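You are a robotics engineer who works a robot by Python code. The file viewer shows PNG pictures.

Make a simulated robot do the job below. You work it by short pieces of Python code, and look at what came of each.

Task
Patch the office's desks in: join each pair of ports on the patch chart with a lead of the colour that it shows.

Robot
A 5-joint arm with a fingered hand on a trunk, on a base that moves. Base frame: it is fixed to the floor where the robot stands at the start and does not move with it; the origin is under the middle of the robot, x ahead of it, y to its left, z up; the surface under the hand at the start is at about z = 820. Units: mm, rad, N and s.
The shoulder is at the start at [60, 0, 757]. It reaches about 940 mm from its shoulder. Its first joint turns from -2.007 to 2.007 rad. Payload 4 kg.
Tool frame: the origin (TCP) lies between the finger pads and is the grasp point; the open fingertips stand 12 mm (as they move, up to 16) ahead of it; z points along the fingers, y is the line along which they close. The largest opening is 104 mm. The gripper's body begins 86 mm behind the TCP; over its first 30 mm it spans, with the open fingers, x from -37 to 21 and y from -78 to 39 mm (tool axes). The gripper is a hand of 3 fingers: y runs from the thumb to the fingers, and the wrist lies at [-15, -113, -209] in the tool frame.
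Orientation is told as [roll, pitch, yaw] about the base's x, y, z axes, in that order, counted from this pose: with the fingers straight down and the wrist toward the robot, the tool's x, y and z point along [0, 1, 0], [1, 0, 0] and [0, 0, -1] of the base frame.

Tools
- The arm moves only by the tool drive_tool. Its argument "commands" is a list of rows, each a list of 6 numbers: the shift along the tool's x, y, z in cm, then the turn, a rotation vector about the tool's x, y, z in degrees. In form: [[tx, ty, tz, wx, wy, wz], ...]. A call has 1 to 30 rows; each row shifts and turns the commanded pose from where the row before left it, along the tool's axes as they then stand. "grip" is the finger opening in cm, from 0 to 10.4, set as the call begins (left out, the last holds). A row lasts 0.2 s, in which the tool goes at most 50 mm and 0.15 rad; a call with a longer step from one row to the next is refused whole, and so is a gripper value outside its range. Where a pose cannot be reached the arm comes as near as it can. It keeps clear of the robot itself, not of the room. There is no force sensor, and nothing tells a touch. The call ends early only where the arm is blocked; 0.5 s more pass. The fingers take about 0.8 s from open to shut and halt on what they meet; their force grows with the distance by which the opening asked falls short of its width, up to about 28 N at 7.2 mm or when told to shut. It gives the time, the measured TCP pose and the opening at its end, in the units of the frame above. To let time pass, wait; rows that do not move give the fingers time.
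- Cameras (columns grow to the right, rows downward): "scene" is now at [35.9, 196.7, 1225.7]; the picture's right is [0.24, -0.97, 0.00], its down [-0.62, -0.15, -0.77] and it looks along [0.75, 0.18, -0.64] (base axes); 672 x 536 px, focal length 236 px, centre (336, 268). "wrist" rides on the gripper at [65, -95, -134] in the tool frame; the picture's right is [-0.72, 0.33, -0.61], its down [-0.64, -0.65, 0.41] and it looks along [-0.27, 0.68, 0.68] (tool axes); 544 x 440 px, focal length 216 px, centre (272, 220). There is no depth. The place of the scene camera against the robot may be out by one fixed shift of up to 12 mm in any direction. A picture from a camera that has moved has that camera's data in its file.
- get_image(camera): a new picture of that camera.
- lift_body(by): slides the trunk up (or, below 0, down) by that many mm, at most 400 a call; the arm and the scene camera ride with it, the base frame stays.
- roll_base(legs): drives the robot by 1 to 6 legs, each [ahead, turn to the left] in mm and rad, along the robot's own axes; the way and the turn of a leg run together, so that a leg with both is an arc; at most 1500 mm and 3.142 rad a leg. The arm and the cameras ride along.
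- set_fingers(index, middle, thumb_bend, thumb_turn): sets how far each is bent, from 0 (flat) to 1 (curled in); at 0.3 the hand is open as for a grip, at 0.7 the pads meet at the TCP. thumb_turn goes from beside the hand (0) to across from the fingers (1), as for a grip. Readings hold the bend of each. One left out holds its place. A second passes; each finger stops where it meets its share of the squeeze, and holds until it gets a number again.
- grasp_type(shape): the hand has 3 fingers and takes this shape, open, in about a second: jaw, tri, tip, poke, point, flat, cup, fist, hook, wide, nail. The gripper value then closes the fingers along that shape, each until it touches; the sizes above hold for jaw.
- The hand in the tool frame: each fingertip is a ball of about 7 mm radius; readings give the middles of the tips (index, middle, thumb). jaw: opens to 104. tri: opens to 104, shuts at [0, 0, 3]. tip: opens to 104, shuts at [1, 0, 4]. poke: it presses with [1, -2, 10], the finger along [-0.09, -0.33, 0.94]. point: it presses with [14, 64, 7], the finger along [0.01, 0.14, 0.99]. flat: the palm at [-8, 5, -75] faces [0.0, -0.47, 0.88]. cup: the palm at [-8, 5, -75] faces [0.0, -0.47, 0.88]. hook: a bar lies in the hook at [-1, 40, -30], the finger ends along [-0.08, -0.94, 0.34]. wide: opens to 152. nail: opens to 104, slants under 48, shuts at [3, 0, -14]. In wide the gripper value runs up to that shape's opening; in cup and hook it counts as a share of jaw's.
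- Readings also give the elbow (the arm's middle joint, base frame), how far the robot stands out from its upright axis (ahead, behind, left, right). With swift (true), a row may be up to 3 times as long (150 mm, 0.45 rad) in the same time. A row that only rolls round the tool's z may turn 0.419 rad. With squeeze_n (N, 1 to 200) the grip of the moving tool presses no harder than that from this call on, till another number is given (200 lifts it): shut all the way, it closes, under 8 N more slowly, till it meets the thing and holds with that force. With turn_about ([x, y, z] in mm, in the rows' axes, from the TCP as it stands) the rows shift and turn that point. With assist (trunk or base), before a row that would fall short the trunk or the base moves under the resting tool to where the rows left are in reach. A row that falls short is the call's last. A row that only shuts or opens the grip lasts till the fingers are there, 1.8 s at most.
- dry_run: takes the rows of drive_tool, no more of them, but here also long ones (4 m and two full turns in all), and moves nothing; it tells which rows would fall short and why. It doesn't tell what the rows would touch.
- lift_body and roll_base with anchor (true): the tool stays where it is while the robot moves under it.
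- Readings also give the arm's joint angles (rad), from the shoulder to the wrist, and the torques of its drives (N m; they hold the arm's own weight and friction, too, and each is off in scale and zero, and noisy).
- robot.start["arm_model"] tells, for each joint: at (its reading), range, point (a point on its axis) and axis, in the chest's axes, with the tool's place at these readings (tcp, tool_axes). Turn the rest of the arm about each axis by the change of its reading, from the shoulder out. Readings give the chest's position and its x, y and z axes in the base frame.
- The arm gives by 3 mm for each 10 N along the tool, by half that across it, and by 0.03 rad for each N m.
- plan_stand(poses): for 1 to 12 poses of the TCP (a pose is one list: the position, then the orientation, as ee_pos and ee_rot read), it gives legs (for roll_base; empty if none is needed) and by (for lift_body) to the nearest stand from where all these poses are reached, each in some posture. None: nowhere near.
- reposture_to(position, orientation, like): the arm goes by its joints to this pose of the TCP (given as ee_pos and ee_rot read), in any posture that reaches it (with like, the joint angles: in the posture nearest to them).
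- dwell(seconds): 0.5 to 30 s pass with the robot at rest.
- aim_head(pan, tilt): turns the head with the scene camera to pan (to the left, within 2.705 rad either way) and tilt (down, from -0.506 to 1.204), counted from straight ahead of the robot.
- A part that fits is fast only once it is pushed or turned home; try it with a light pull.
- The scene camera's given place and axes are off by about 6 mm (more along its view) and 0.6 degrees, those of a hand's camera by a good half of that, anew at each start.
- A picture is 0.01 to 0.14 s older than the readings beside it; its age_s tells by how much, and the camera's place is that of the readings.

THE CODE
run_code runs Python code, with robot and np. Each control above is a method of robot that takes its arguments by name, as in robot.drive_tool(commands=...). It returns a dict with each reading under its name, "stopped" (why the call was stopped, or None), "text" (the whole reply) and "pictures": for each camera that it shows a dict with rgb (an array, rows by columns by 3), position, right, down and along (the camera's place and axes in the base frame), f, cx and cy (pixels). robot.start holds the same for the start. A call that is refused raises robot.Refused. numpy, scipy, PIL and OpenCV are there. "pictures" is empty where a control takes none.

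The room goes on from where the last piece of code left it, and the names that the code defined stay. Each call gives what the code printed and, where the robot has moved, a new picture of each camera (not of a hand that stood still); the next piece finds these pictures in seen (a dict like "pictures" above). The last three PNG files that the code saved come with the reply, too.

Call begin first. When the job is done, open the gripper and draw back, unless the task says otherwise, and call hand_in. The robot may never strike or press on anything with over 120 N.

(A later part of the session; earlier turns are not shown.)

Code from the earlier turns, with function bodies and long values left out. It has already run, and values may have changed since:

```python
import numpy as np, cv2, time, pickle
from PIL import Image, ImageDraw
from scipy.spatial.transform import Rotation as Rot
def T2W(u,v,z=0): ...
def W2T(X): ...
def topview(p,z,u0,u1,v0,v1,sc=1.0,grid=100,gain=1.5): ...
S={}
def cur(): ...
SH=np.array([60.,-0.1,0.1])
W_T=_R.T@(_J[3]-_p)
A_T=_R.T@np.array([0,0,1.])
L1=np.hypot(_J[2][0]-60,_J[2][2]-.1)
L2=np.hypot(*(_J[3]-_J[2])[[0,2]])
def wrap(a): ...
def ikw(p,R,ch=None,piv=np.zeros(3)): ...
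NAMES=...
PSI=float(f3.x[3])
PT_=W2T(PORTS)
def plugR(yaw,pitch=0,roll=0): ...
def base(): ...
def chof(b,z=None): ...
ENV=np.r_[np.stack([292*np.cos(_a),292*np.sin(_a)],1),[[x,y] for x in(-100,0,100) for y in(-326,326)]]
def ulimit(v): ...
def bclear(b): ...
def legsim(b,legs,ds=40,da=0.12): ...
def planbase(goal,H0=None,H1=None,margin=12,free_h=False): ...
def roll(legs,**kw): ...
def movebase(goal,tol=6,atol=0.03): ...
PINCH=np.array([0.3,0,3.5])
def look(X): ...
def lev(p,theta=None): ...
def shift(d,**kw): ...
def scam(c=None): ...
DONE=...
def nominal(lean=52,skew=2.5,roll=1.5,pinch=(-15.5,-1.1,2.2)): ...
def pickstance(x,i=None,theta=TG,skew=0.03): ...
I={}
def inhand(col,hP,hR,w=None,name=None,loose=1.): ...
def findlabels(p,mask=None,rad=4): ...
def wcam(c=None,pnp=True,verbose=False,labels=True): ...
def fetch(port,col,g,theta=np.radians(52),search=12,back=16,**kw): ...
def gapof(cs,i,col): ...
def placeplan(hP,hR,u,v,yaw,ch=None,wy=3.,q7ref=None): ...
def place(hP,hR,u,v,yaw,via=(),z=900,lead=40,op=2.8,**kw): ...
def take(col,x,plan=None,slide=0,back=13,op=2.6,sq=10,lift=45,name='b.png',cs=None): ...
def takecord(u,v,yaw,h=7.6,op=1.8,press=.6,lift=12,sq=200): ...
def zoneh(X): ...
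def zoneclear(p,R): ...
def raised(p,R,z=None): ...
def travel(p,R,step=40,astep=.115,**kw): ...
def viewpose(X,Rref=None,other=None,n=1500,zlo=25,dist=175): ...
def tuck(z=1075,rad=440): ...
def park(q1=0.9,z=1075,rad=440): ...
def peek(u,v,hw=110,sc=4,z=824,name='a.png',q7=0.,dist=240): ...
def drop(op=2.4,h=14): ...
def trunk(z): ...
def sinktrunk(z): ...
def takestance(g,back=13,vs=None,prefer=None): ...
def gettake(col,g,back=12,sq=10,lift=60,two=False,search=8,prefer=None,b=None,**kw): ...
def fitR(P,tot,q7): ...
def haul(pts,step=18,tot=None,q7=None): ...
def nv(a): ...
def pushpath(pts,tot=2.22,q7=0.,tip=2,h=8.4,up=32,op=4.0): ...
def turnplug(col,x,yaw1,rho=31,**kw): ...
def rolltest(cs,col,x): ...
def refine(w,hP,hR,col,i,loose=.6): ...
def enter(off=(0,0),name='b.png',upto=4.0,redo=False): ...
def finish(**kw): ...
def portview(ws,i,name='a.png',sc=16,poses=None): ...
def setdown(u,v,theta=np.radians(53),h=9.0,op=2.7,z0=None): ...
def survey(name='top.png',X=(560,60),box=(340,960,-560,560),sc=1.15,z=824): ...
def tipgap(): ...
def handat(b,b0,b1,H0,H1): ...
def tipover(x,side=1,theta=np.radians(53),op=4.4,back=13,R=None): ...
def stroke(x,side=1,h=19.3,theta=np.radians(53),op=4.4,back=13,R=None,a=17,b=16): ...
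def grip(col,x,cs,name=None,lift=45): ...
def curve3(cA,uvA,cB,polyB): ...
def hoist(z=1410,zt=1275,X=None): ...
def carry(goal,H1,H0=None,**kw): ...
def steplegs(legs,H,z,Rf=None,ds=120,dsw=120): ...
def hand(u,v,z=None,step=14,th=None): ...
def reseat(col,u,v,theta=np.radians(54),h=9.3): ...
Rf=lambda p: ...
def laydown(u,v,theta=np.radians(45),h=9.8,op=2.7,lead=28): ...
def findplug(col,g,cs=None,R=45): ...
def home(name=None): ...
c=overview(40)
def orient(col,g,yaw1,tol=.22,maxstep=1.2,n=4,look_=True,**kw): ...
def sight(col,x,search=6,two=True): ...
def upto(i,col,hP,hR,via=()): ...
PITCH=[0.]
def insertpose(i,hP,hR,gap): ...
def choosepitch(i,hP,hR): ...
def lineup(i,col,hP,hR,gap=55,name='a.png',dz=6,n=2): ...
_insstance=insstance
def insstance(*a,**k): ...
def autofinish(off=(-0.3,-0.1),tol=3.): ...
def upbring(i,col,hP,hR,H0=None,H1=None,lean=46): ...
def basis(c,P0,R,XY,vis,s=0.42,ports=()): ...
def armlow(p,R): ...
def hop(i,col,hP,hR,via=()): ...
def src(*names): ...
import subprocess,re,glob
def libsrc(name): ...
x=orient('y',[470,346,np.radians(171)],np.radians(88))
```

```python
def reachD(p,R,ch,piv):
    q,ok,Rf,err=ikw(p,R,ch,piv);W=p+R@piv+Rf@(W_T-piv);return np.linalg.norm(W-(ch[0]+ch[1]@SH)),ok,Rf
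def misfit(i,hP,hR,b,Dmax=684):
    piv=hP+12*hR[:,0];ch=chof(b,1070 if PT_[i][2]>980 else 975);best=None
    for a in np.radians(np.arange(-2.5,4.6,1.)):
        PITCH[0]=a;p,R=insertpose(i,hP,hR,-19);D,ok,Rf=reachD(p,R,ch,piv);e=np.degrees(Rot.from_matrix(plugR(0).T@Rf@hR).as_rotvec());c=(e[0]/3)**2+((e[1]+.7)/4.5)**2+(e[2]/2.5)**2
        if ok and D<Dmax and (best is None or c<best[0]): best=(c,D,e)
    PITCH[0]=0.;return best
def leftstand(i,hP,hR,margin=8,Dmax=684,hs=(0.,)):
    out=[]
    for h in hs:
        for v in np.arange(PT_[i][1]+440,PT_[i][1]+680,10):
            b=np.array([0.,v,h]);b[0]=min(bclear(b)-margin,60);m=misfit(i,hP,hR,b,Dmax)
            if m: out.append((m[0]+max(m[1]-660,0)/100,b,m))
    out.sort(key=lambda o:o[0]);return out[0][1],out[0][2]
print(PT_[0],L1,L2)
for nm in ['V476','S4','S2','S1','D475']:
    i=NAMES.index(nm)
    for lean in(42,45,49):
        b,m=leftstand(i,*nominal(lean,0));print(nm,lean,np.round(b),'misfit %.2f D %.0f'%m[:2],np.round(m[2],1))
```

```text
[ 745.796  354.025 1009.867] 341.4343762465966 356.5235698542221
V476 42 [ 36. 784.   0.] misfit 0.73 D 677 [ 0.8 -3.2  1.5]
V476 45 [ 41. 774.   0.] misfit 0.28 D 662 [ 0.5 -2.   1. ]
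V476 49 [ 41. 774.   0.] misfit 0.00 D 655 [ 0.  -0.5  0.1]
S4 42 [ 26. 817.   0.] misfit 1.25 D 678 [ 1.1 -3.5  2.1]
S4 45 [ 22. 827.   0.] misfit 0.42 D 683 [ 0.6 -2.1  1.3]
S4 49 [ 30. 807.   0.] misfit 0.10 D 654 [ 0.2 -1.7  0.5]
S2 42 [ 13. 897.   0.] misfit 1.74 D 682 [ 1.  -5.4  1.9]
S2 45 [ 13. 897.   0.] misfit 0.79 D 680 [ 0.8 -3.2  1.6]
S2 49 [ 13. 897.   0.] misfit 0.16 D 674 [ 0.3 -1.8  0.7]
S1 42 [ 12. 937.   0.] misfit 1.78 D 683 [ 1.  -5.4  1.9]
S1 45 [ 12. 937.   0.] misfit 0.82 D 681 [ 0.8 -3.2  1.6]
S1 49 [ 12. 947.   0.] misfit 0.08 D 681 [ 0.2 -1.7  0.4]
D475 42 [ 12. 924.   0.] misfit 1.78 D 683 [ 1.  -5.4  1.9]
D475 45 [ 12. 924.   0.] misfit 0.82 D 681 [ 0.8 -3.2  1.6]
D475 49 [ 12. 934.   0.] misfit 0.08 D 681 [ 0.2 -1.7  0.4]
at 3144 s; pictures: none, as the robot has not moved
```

```python
def insstance(i,hP=None,hR=None,heading=-0.5):
    PITCH[0]=0.
    if hP is None: hP,hR=nominal(48,0)
    if PT_[i][1]>180: return leftstand(i,hP,hR)[0]
    return _insstance(i,hP,hR,heading)
i=NAMES.index('V476');b=pickstance(x,i,theta=np.radians(52));print(b)
tuck();movebase(b);park(0.9)
c=survey(X=(560,120),box=(380,780,-200,420),sc=1.9)
Image.fromarray(c['rgb']).resize((1344,1072)).save('a.png')
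```

```text
[  15.    -331.402    1.45 ]
STOPPED: stopped in leg 1: the robot was blocked (the scanner: something stands in the base's way); the commanded pose is now the measured one
Traceback (most recent call last):
  File "code206", line 7, in <module>
    tuck();movebase(b);park(0.9)
           ~~~~~~~~^^^
RuntimeError: base: time_s: 3161.1
ee_pos: [-139.7, 571.3, 1074.1]
ee_rot: [-0.044, 0.11, 1.882]
opening: 41.3
shape: tip
bend: [0.54, 0.93, 0.55, 1.0]
fingertips: [[-0.2, 26.5, 3.5], [-8.3, -4.2, -46.5], [-0.1, -28.0, 2.9]]
joint angles: [0.269, -0.124, 0.0, 1.868, 0.0, 0.86, -0.086]
joint torques: [0.22, -7.15, 0.08, -8.91, 0.02, -0.57, 0.06]
elbow: [-22.2, 144.5, 1321.1]
trunk travel left (down, up): [-491.0, 499.0]
robot x, y, heading: [5.0, 96.2, 2.082]
stands out: [543.0, 286.0, 326.0, 326.0]
chest position: [6.2, 94.4, 977.5]
chest axes: [[-0.4879, 0.8729, 0.0], [-0.8729, -0.4879, -0.0001], [-0.0001, 0.0, 1.0]]
head pan, tilt: [0.565, 0.726]
stopped in leg 1: the robot was blocked (the scanner: something stands in the base's way); the commanded pose is now the measured one
at 3161 s; pictures: scene, wrist
```

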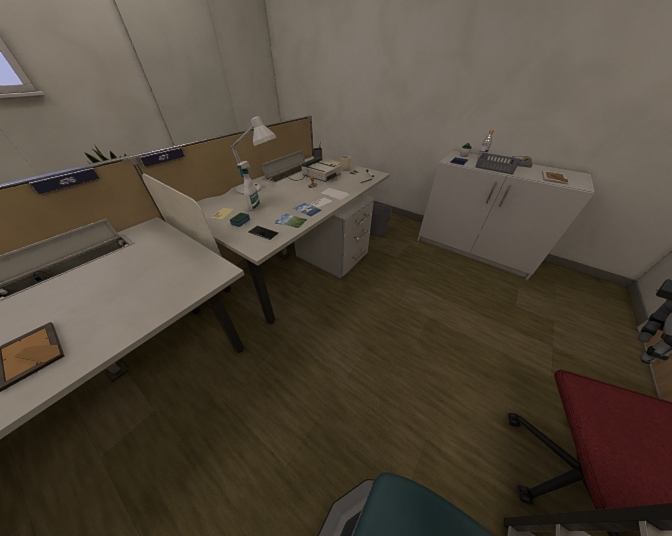

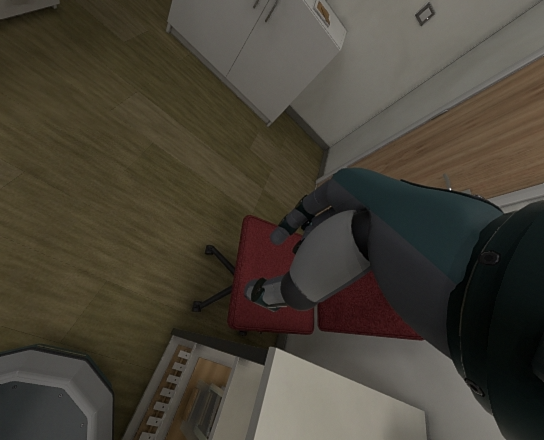

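```python
print(base(),bclear(base()))
libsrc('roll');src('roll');libsrc('tuck')
look(T2W(380,-100,100));c=scam();Image.fromarray(c['rgb']).resize((1344,1072)).save('a.png')
```

```text
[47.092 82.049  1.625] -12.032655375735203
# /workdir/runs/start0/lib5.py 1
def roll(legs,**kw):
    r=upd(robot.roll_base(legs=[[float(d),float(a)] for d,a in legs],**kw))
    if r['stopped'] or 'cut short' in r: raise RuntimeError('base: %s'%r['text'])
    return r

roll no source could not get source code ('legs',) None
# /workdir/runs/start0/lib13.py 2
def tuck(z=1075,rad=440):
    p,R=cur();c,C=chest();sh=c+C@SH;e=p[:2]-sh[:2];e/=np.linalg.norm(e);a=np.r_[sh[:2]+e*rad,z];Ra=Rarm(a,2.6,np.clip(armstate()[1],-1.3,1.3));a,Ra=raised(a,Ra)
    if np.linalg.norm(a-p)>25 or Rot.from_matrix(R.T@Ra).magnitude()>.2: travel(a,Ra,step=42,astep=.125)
at 3164 s; pictures: scene, wrist, a.png
```

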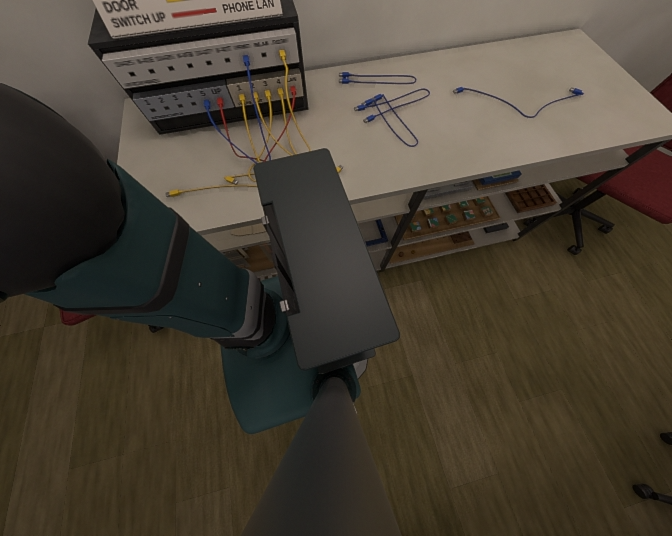

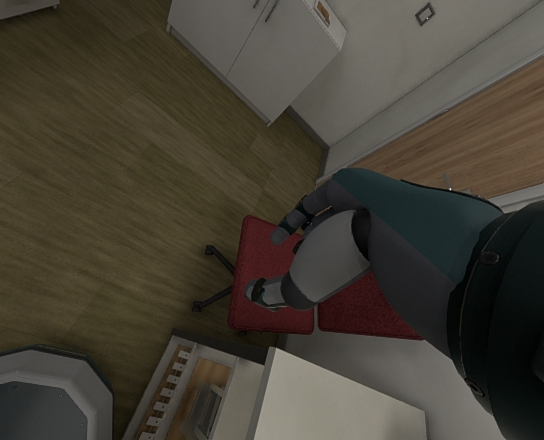

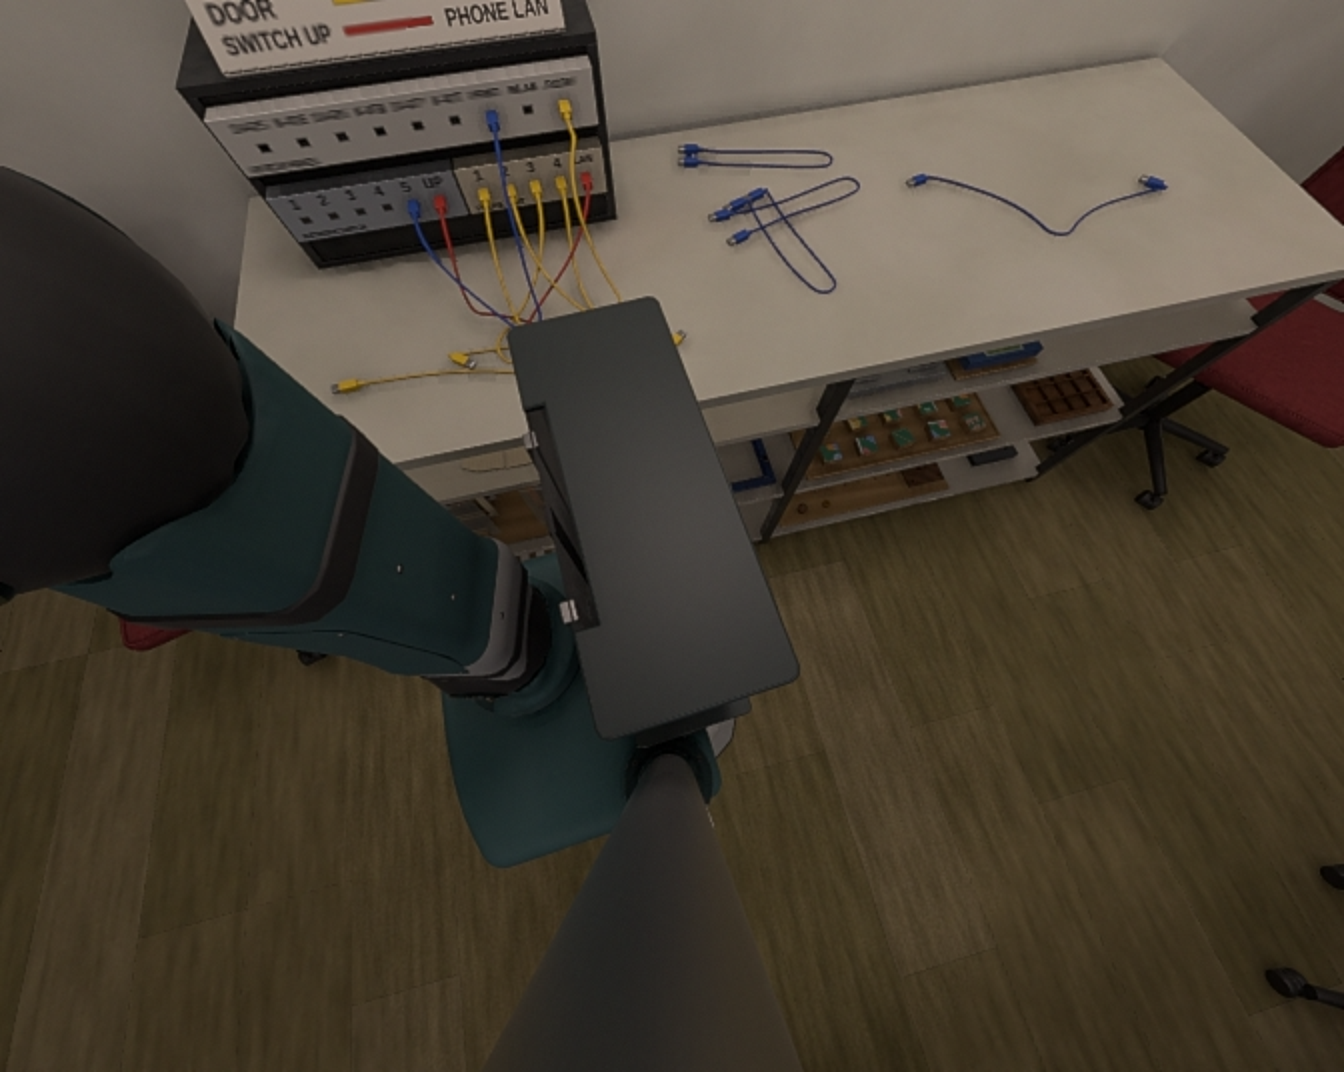

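```python
roll([(420,0)]);print(base(),bclear(base()))
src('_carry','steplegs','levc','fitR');libsrc('carry');libsrc('bring');libsrc('handline');libsrc('handat')
```

```text
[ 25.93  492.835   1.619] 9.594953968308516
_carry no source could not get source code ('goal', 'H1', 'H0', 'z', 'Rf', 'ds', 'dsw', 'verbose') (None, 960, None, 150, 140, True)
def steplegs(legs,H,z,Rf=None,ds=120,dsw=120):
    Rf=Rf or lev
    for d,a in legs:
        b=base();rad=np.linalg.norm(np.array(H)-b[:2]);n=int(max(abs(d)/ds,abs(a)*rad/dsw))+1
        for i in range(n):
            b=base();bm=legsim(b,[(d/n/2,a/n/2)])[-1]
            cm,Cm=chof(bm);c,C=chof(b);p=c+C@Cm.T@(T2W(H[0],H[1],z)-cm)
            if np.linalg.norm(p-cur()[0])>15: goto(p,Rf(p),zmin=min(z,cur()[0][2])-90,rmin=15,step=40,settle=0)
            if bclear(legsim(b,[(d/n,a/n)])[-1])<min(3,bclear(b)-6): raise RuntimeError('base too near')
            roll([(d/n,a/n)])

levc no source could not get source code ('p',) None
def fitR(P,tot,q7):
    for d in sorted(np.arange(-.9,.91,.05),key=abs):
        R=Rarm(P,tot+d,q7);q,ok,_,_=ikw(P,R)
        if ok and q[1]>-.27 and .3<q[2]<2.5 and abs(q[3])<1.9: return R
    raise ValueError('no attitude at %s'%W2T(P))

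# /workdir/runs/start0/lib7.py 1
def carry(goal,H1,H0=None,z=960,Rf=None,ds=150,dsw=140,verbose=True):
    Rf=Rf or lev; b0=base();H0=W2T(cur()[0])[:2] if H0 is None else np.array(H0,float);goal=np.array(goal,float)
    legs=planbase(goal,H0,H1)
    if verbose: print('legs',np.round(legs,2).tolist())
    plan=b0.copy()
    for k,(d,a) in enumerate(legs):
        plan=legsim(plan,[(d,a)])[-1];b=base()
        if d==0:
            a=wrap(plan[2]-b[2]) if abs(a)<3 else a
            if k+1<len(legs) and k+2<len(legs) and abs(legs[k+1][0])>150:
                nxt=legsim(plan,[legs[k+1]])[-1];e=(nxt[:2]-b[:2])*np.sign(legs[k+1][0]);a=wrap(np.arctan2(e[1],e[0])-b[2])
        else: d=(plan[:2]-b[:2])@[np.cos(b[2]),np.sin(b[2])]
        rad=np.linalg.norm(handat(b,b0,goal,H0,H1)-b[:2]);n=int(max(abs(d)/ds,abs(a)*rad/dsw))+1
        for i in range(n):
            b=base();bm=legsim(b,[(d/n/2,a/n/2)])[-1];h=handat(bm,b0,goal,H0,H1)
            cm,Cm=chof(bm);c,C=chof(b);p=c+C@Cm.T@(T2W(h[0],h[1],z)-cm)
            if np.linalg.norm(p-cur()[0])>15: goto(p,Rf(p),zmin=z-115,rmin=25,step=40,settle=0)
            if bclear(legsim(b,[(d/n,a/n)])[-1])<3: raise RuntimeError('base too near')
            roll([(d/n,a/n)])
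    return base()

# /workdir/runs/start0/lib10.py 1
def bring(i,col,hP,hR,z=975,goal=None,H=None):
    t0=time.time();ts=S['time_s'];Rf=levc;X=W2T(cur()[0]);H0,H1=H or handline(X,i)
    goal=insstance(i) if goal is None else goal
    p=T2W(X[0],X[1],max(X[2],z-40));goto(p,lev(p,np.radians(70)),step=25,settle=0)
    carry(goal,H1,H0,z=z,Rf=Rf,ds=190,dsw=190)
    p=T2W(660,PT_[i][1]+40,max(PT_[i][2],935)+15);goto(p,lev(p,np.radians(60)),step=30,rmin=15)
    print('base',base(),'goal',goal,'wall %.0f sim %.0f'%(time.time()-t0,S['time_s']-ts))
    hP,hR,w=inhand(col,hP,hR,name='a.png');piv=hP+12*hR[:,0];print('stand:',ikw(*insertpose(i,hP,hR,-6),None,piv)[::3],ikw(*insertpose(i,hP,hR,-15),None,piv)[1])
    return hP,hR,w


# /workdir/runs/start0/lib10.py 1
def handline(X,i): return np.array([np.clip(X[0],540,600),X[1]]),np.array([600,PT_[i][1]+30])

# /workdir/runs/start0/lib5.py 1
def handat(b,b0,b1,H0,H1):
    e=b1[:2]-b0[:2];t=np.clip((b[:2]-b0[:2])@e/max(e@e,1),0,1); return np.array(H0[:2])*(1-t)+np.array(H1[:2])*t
at 3166 s; pictures: scene, wrist
```

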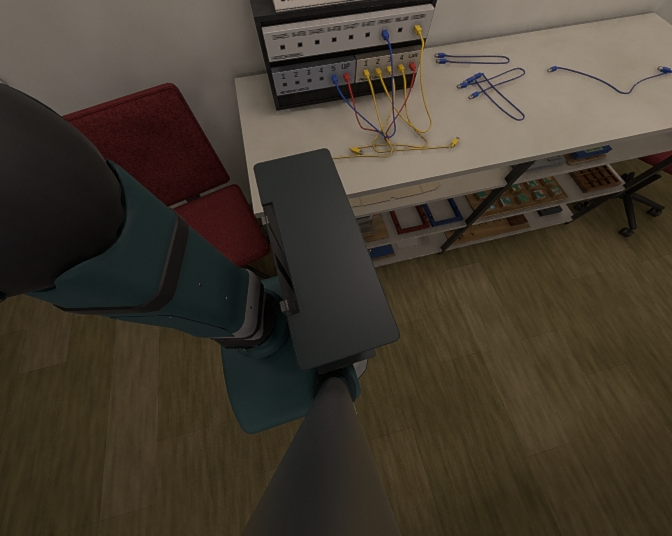

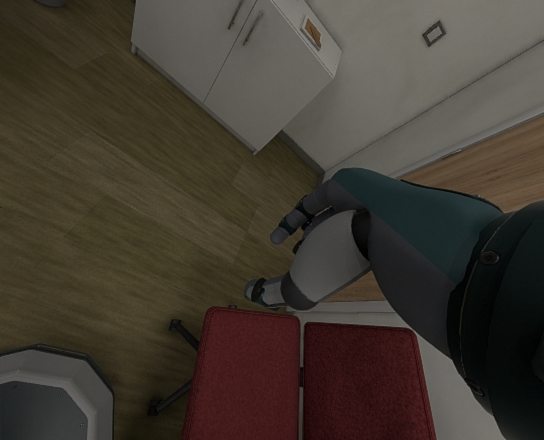

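```python
w=wcam(pnp=False)
wv1=w
topview(w,45,150,650,560,1260,1.4,50,1.8).save('a.png')
def movebase(goal,tol=6,atol=0.03):
    "empty hand, arm tucked; long legs in parts with re-aiming"
    goal=np.array(goal,float)
    for it in range(3):
        e=base()-goal
        if np.linalg.norm(e[:2])<tol and abs(wrap(e[2]))<atol: break
        legs=planbase(goal);plan=base().copy()
        for k,l in enumerate(legs):
            plan=legsim(plan,[l])[-1];b=base()
            if l[0]==0:
                if k+1<len(legs) and k+2<len(legs) and abs(legs[k+1][0])>100:
                    nxt=legsim(plan,[legs[k+1]])[-1];e=(nxt[:2]-b[:2])*np.sign(legs[k+1][0]);a=wrap(np.arctan2(e[1],e[0])-b[2])
                else: a=wrap(plan[2]-b[2])
                if abs(a)>.003: roll([(0,a)])
            else:
                while True:
                    b=base();e=plan[:2]-b[:2];d=e@nv(b[2])
                    if abs(d)>200:
                        a=wrap(np.arctan2(e[1]*np.sign(d),e[0]*np.sign(d))-b[2])
                        if abs(a*d)>6: roll([(0,a)]);b=base();e=plan[:2]-b[:2];d=e@nv(b[2])
                    if abs(d)>520: roll([(d/2,0)]);continue
                    if abs(d)>1: roll([(d,0)])
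                    break
        if np.linalg.norm((base()-goal)[:2])<25: break
    return base()
roll([(0,-0.10)]);roll([(-420,0)]);print(base(),bclear(base()))
w=wcam(pnp=False);wv2=w
topview(w,45,150,650,560,1260,1.4,50,1.8).save('b.png')
```

```text
[ 4.665 74.77   1.521] 30.794456189266214
at 3170 s; pictures: scene, wrist, a.png, b.png
```

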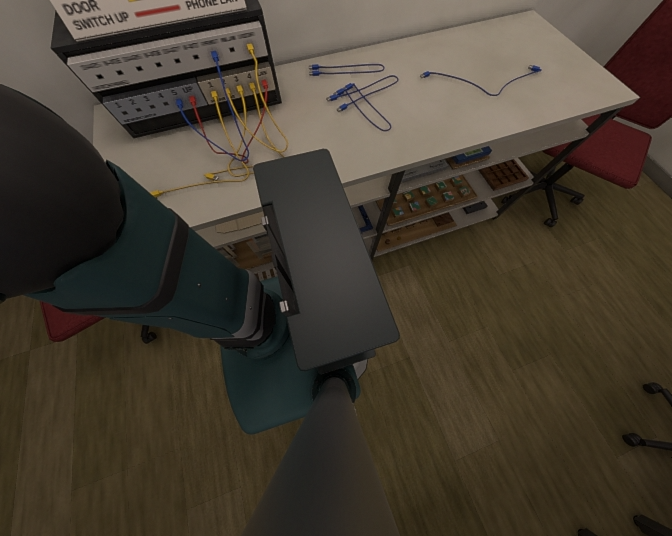

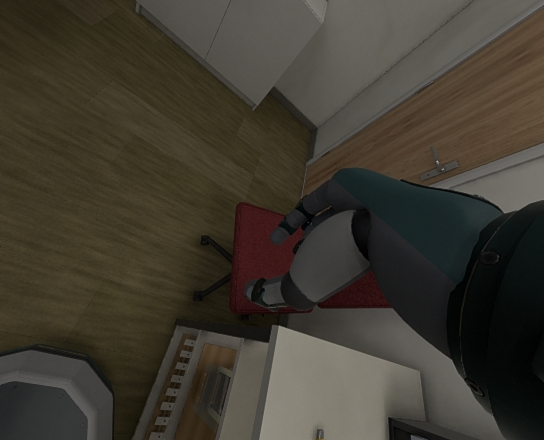

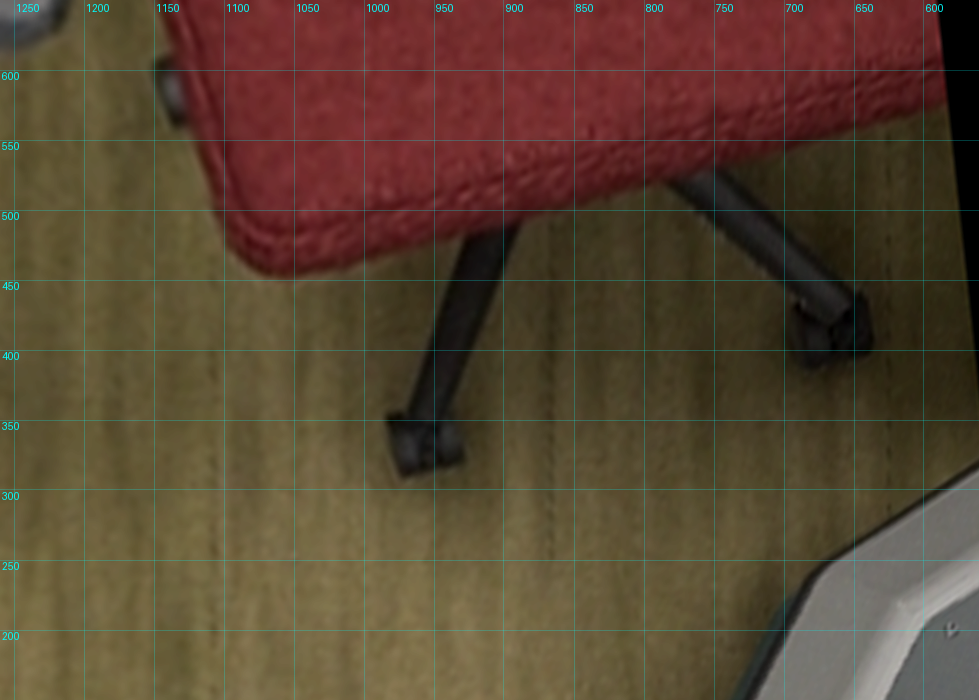

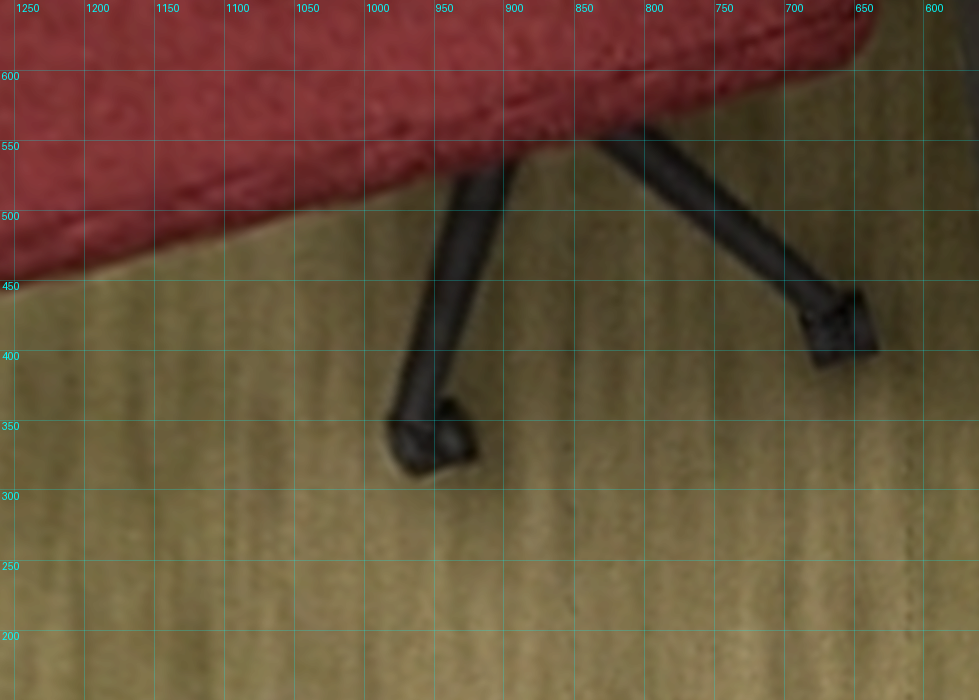

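```python
def ulimit(v): return np.interp(v,[-3000,560,640,800,900,930,1000,1060,1150,1300,3000],[366,366,380,365,322,309,309,320,380,500,500])
xs=np.array(x)
b=pickstance(x,None,theta=np.radians(52));print(b)
b=np.array([15,-331.4,1.45]);print(bclear(b));movebase(b);print(base())
x,cs=sight('y',x)
c=survey(X=(560,120),box=(380,780,-200,420),sc=1.9)
```

```text
[  15.    -331.402    1.45 ]
15.325287985009481
[  14.76  -333.378    1.452]
plug [502.3 370.4] yaw 94.0 lift -0.1 pitch 2.9 roll -0.3 rms 0.09
skew -1.9
at 3183 s; pictures: scene, wrist, a.png, top.png
```

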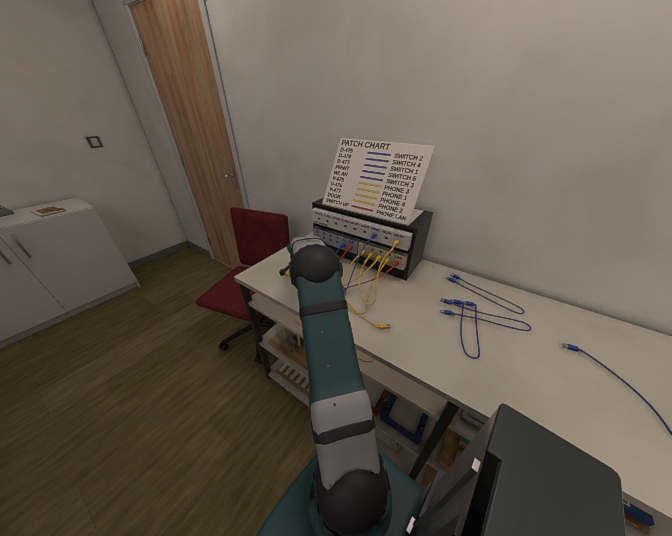

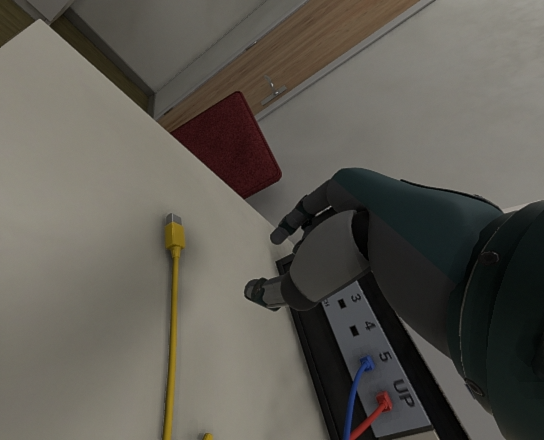

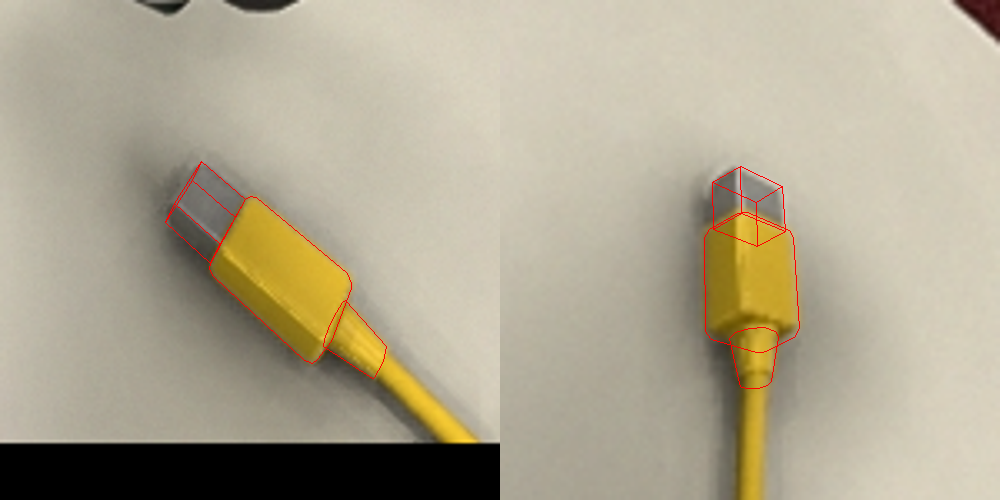

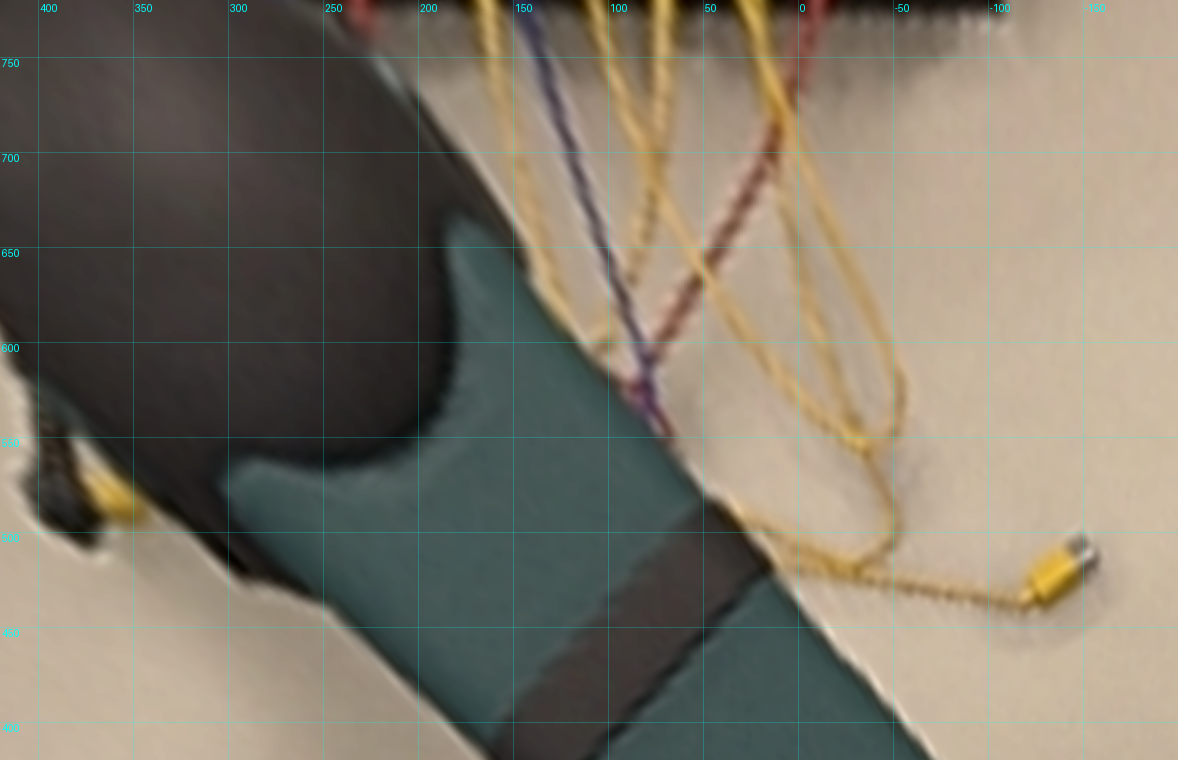

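```python
i=NAMES.index('V476');col='y'
hP,hR=grip(col,x,cs,lift=40);print(tipgap(),W2T(cur()[0]))
```

```text
skew -1.9 q [ 0.586  0.934  1.394 -0.295  1.18 ]
before closing: pinch [-13.99  -0.2    3.13] skew -2.0 roll -2.3 lean 53.0 wrist 1.06
opening 13.0 [[0.8, 12.6, 4.6], [0.3, -14.1, 2.6]]
in hand: pinch [-14.73  -0.39   3.5 ] skew 0.1 roll -0.8 lean 54.1 rms 16 | prior pinch [-13.98  -0.17   3.13] skew -0.1 roll -2.3 lean 53.0
26.7 [504.093 352.384 871.1  ]
at 3196 s; pictures: scene, wrist, b.png
```

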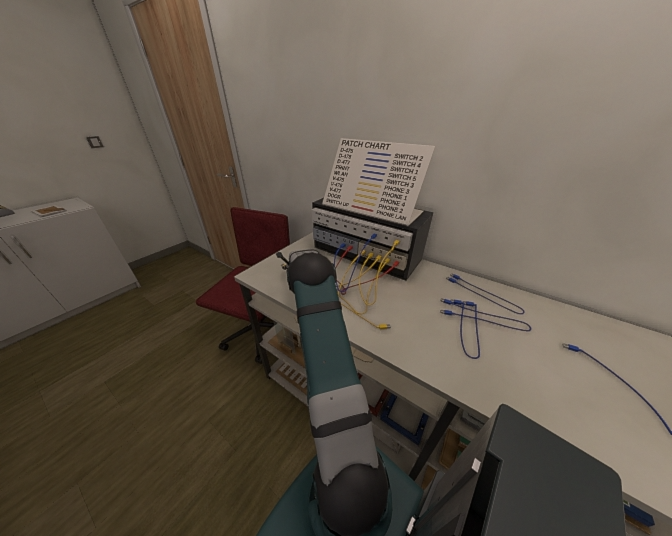

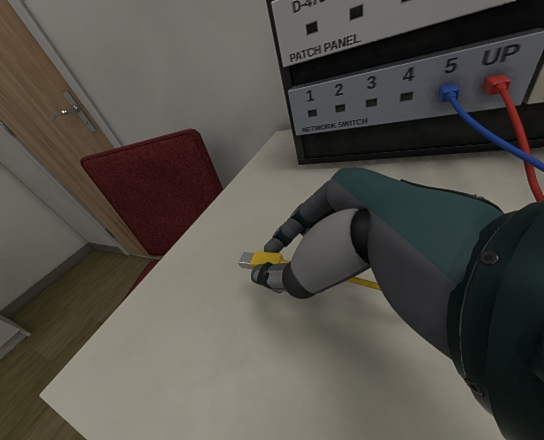

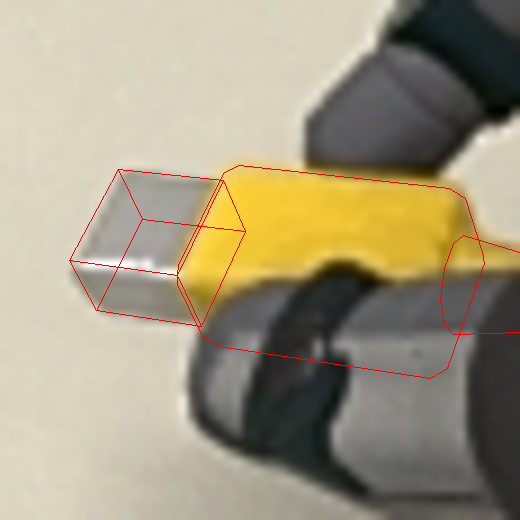

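```python
goal=insstance(i,*nominal(50,0));print(goal,bclear(goal))
hand(530,325,895,step=10,th=62)
carry(goal,(605,265),(530,325),z=900,Rf=lambda p:lev(p,np.radians(62)),ds=110,dsw=110)
print(base(),bclear(base()))
hand(620,250,910,step=12,th=58)
hP,hR,w=inhand(col,hP,hR,name='a.png');print(tipgap())
```

```text
[ 58.947 754.025   0.   ] 8.0
legs [[0.0, 0.14], [543.85, 0.0], [0.0, -2.91], [-561.71, 0.0], [0.0, 1.32], [200.0, 0.0]]
[ 59.016 756.121   0.007] 7.007578411682971
in hand: pinch [-16.36  -0.7    2.88] skew 0.5 roll -1.8 lean 44.4 rms 19 | prior pinch [-13.95  -1.11   3.13] skew -0.1 roll -2.3 lean 53.0
25.799999999999997
at 3295 s; pictures: scene, wrist, a.png
```

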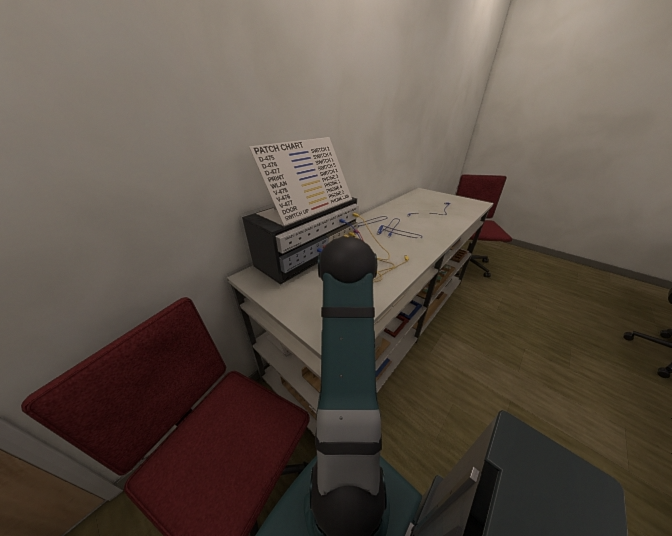

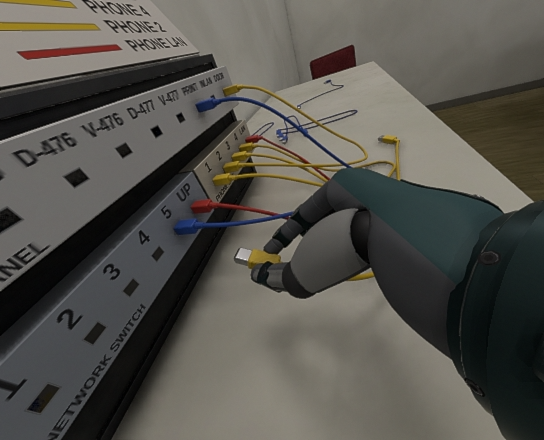

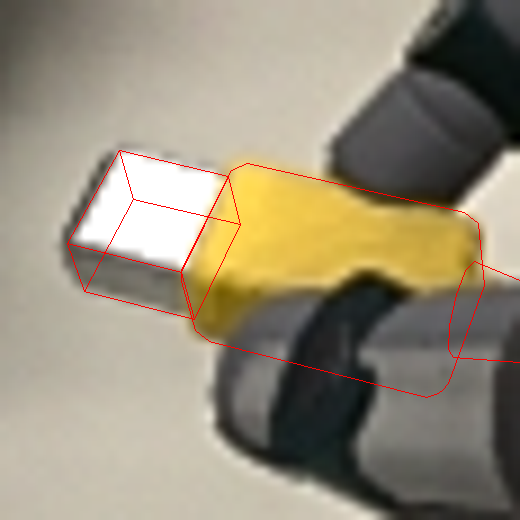

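```python
hP,hR=hop(i,col,hP,hR,via=[(640,235,970)])
```

```text
in hand: pinch [-16.4   -0.31   2.08] skew -0.3 roll -2.2 lean 43.4 rms 17 | prior pinch [-13.95  -1.11   3.13] skew -0.1 roll -2.3 lean 53.0
in hand: pinch [-16.38  -0.49   2.92] skew 0.4 roll -0.8 lean 39.9 rms 18 | prior pinch [-13.95  -1.11   3.13] skew -0.1 roll -2.3 lean 53.0
in hand: pinch [-16.45  -0.51   2.9 ] skew 0.6 roll -0.6 lean 40.4 rms 20 | prior pinch [-13.95  -1.11   3.13] skew -0.1 roll -2.3 lean 53.0
misfit 0.49 roll,pitch(down),yaw [ 0.7 -2.7  1.2] (array([0.788, 0.923, 0.995, 0.291, 1.022]), True)
24.799999999999997
at 3302 s; pictures: scene, wrist, a.png
```

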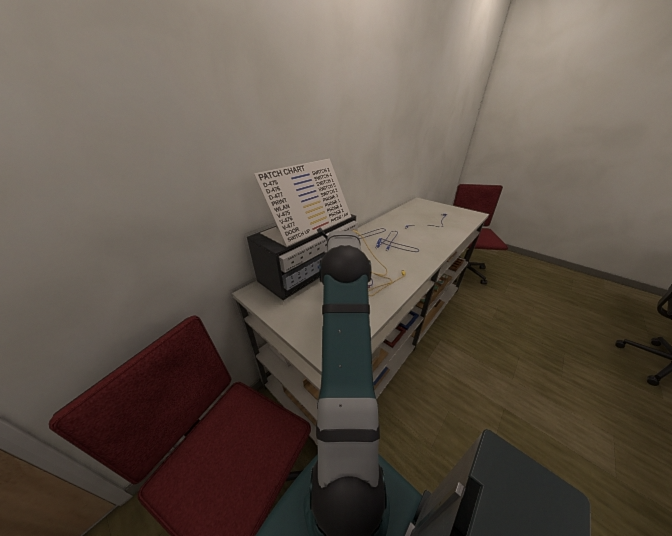

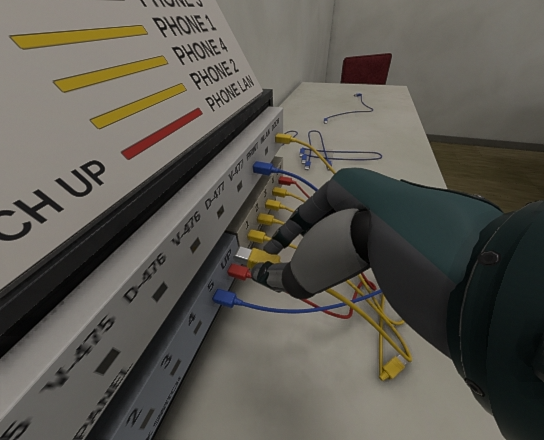

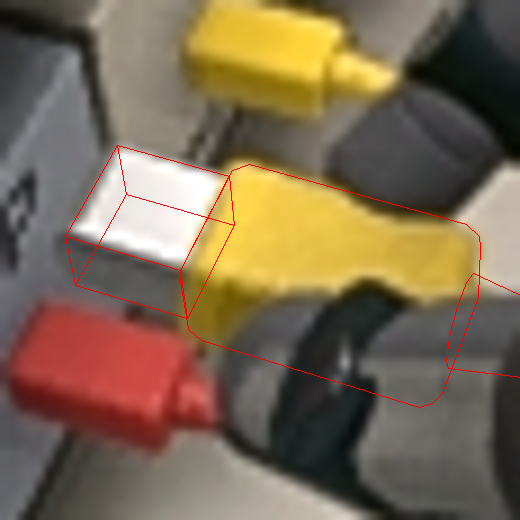

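```python
ok=autofinish()
print(ok,DONE)
```

```text
near fit: pinch [-16.6   -0.54   3.01] skew 1.2 roll -0.8 lean 38.9 rms 19 tip moved [ 0.2  -0.25  0.63]
start [-3.252 -0.486  0.175] F -0.6 ports 13 opening 10.9
  [-1.064  0.191 -0.23 ] [0.023 0.053 0.01 ] depth -1.1 F -0.4
  [ 0.058 -1.001  0.485] [ 0.779  1.117 -2.199] depth -0.7 F 1.1
  [ 0.666 -0.746  0.379] [ 1.378  1.    -1.89 ] depth -0.6 F 3.5
NOT IN
False {'P4': 'y', 'PLAN': 'r', 'S5': 'b', 'SUP': 'r', 'P3': 'y', 'P2': 'y', 'P1': 'y', 'DOOR': 'y', 'PRINT': 'b'}
at 3308 s; pictures: scene, wrist, a.png, b.png
```

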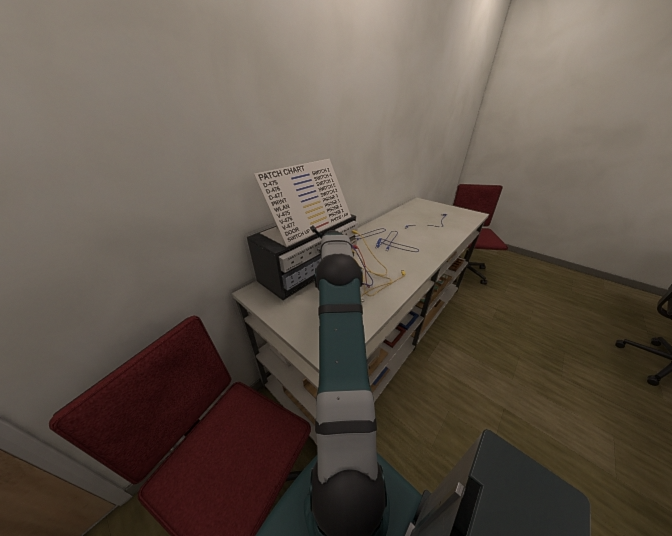

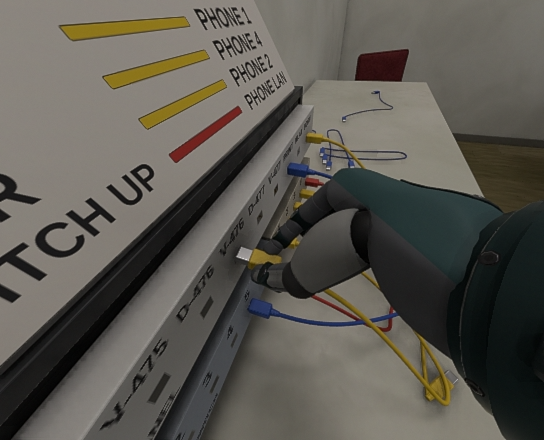

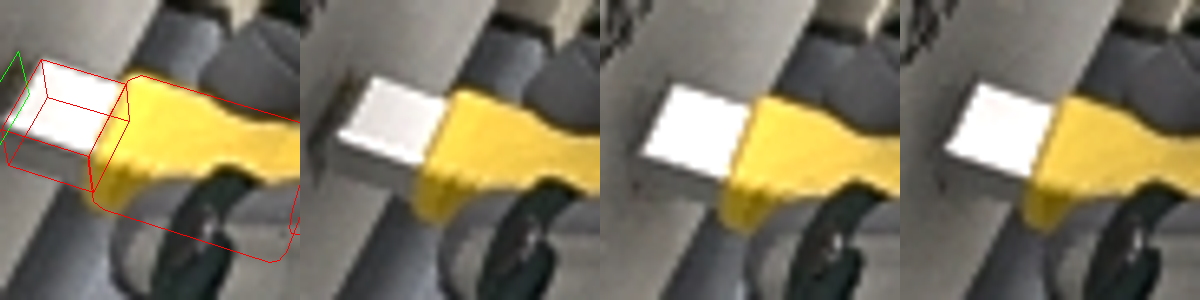

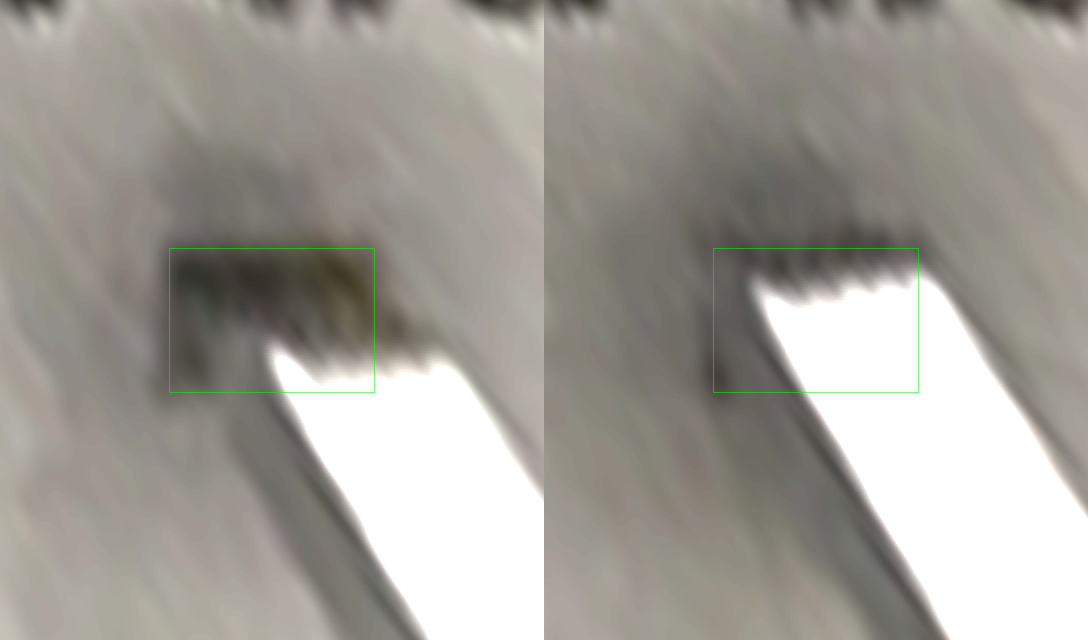

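```python
shift([-9,0,0])
ok=finish(off=(0.45,1.1))
if not ok: portview([I['w0'],I['w']],I['i'],'b.png')
```

```text
start [-2.819  0.763  0.856] F -0.1 ports 13 opening 11.8
  [-1.256  0.555  1.357] [ 0.08  -0.033  0.06 ] depth -1.3 F 0.1
  [-0.146  0.647  0.999] [ 0.8    0.751 -1.905] depth -0.9 F 1.4
  [1.461 0.319 1.856] [ 2.568  1.681 -3.009] depth -1.0 F 3.2
NOT IN
at 3313 s; pictures: scene, wrist, a.png, b.png
```

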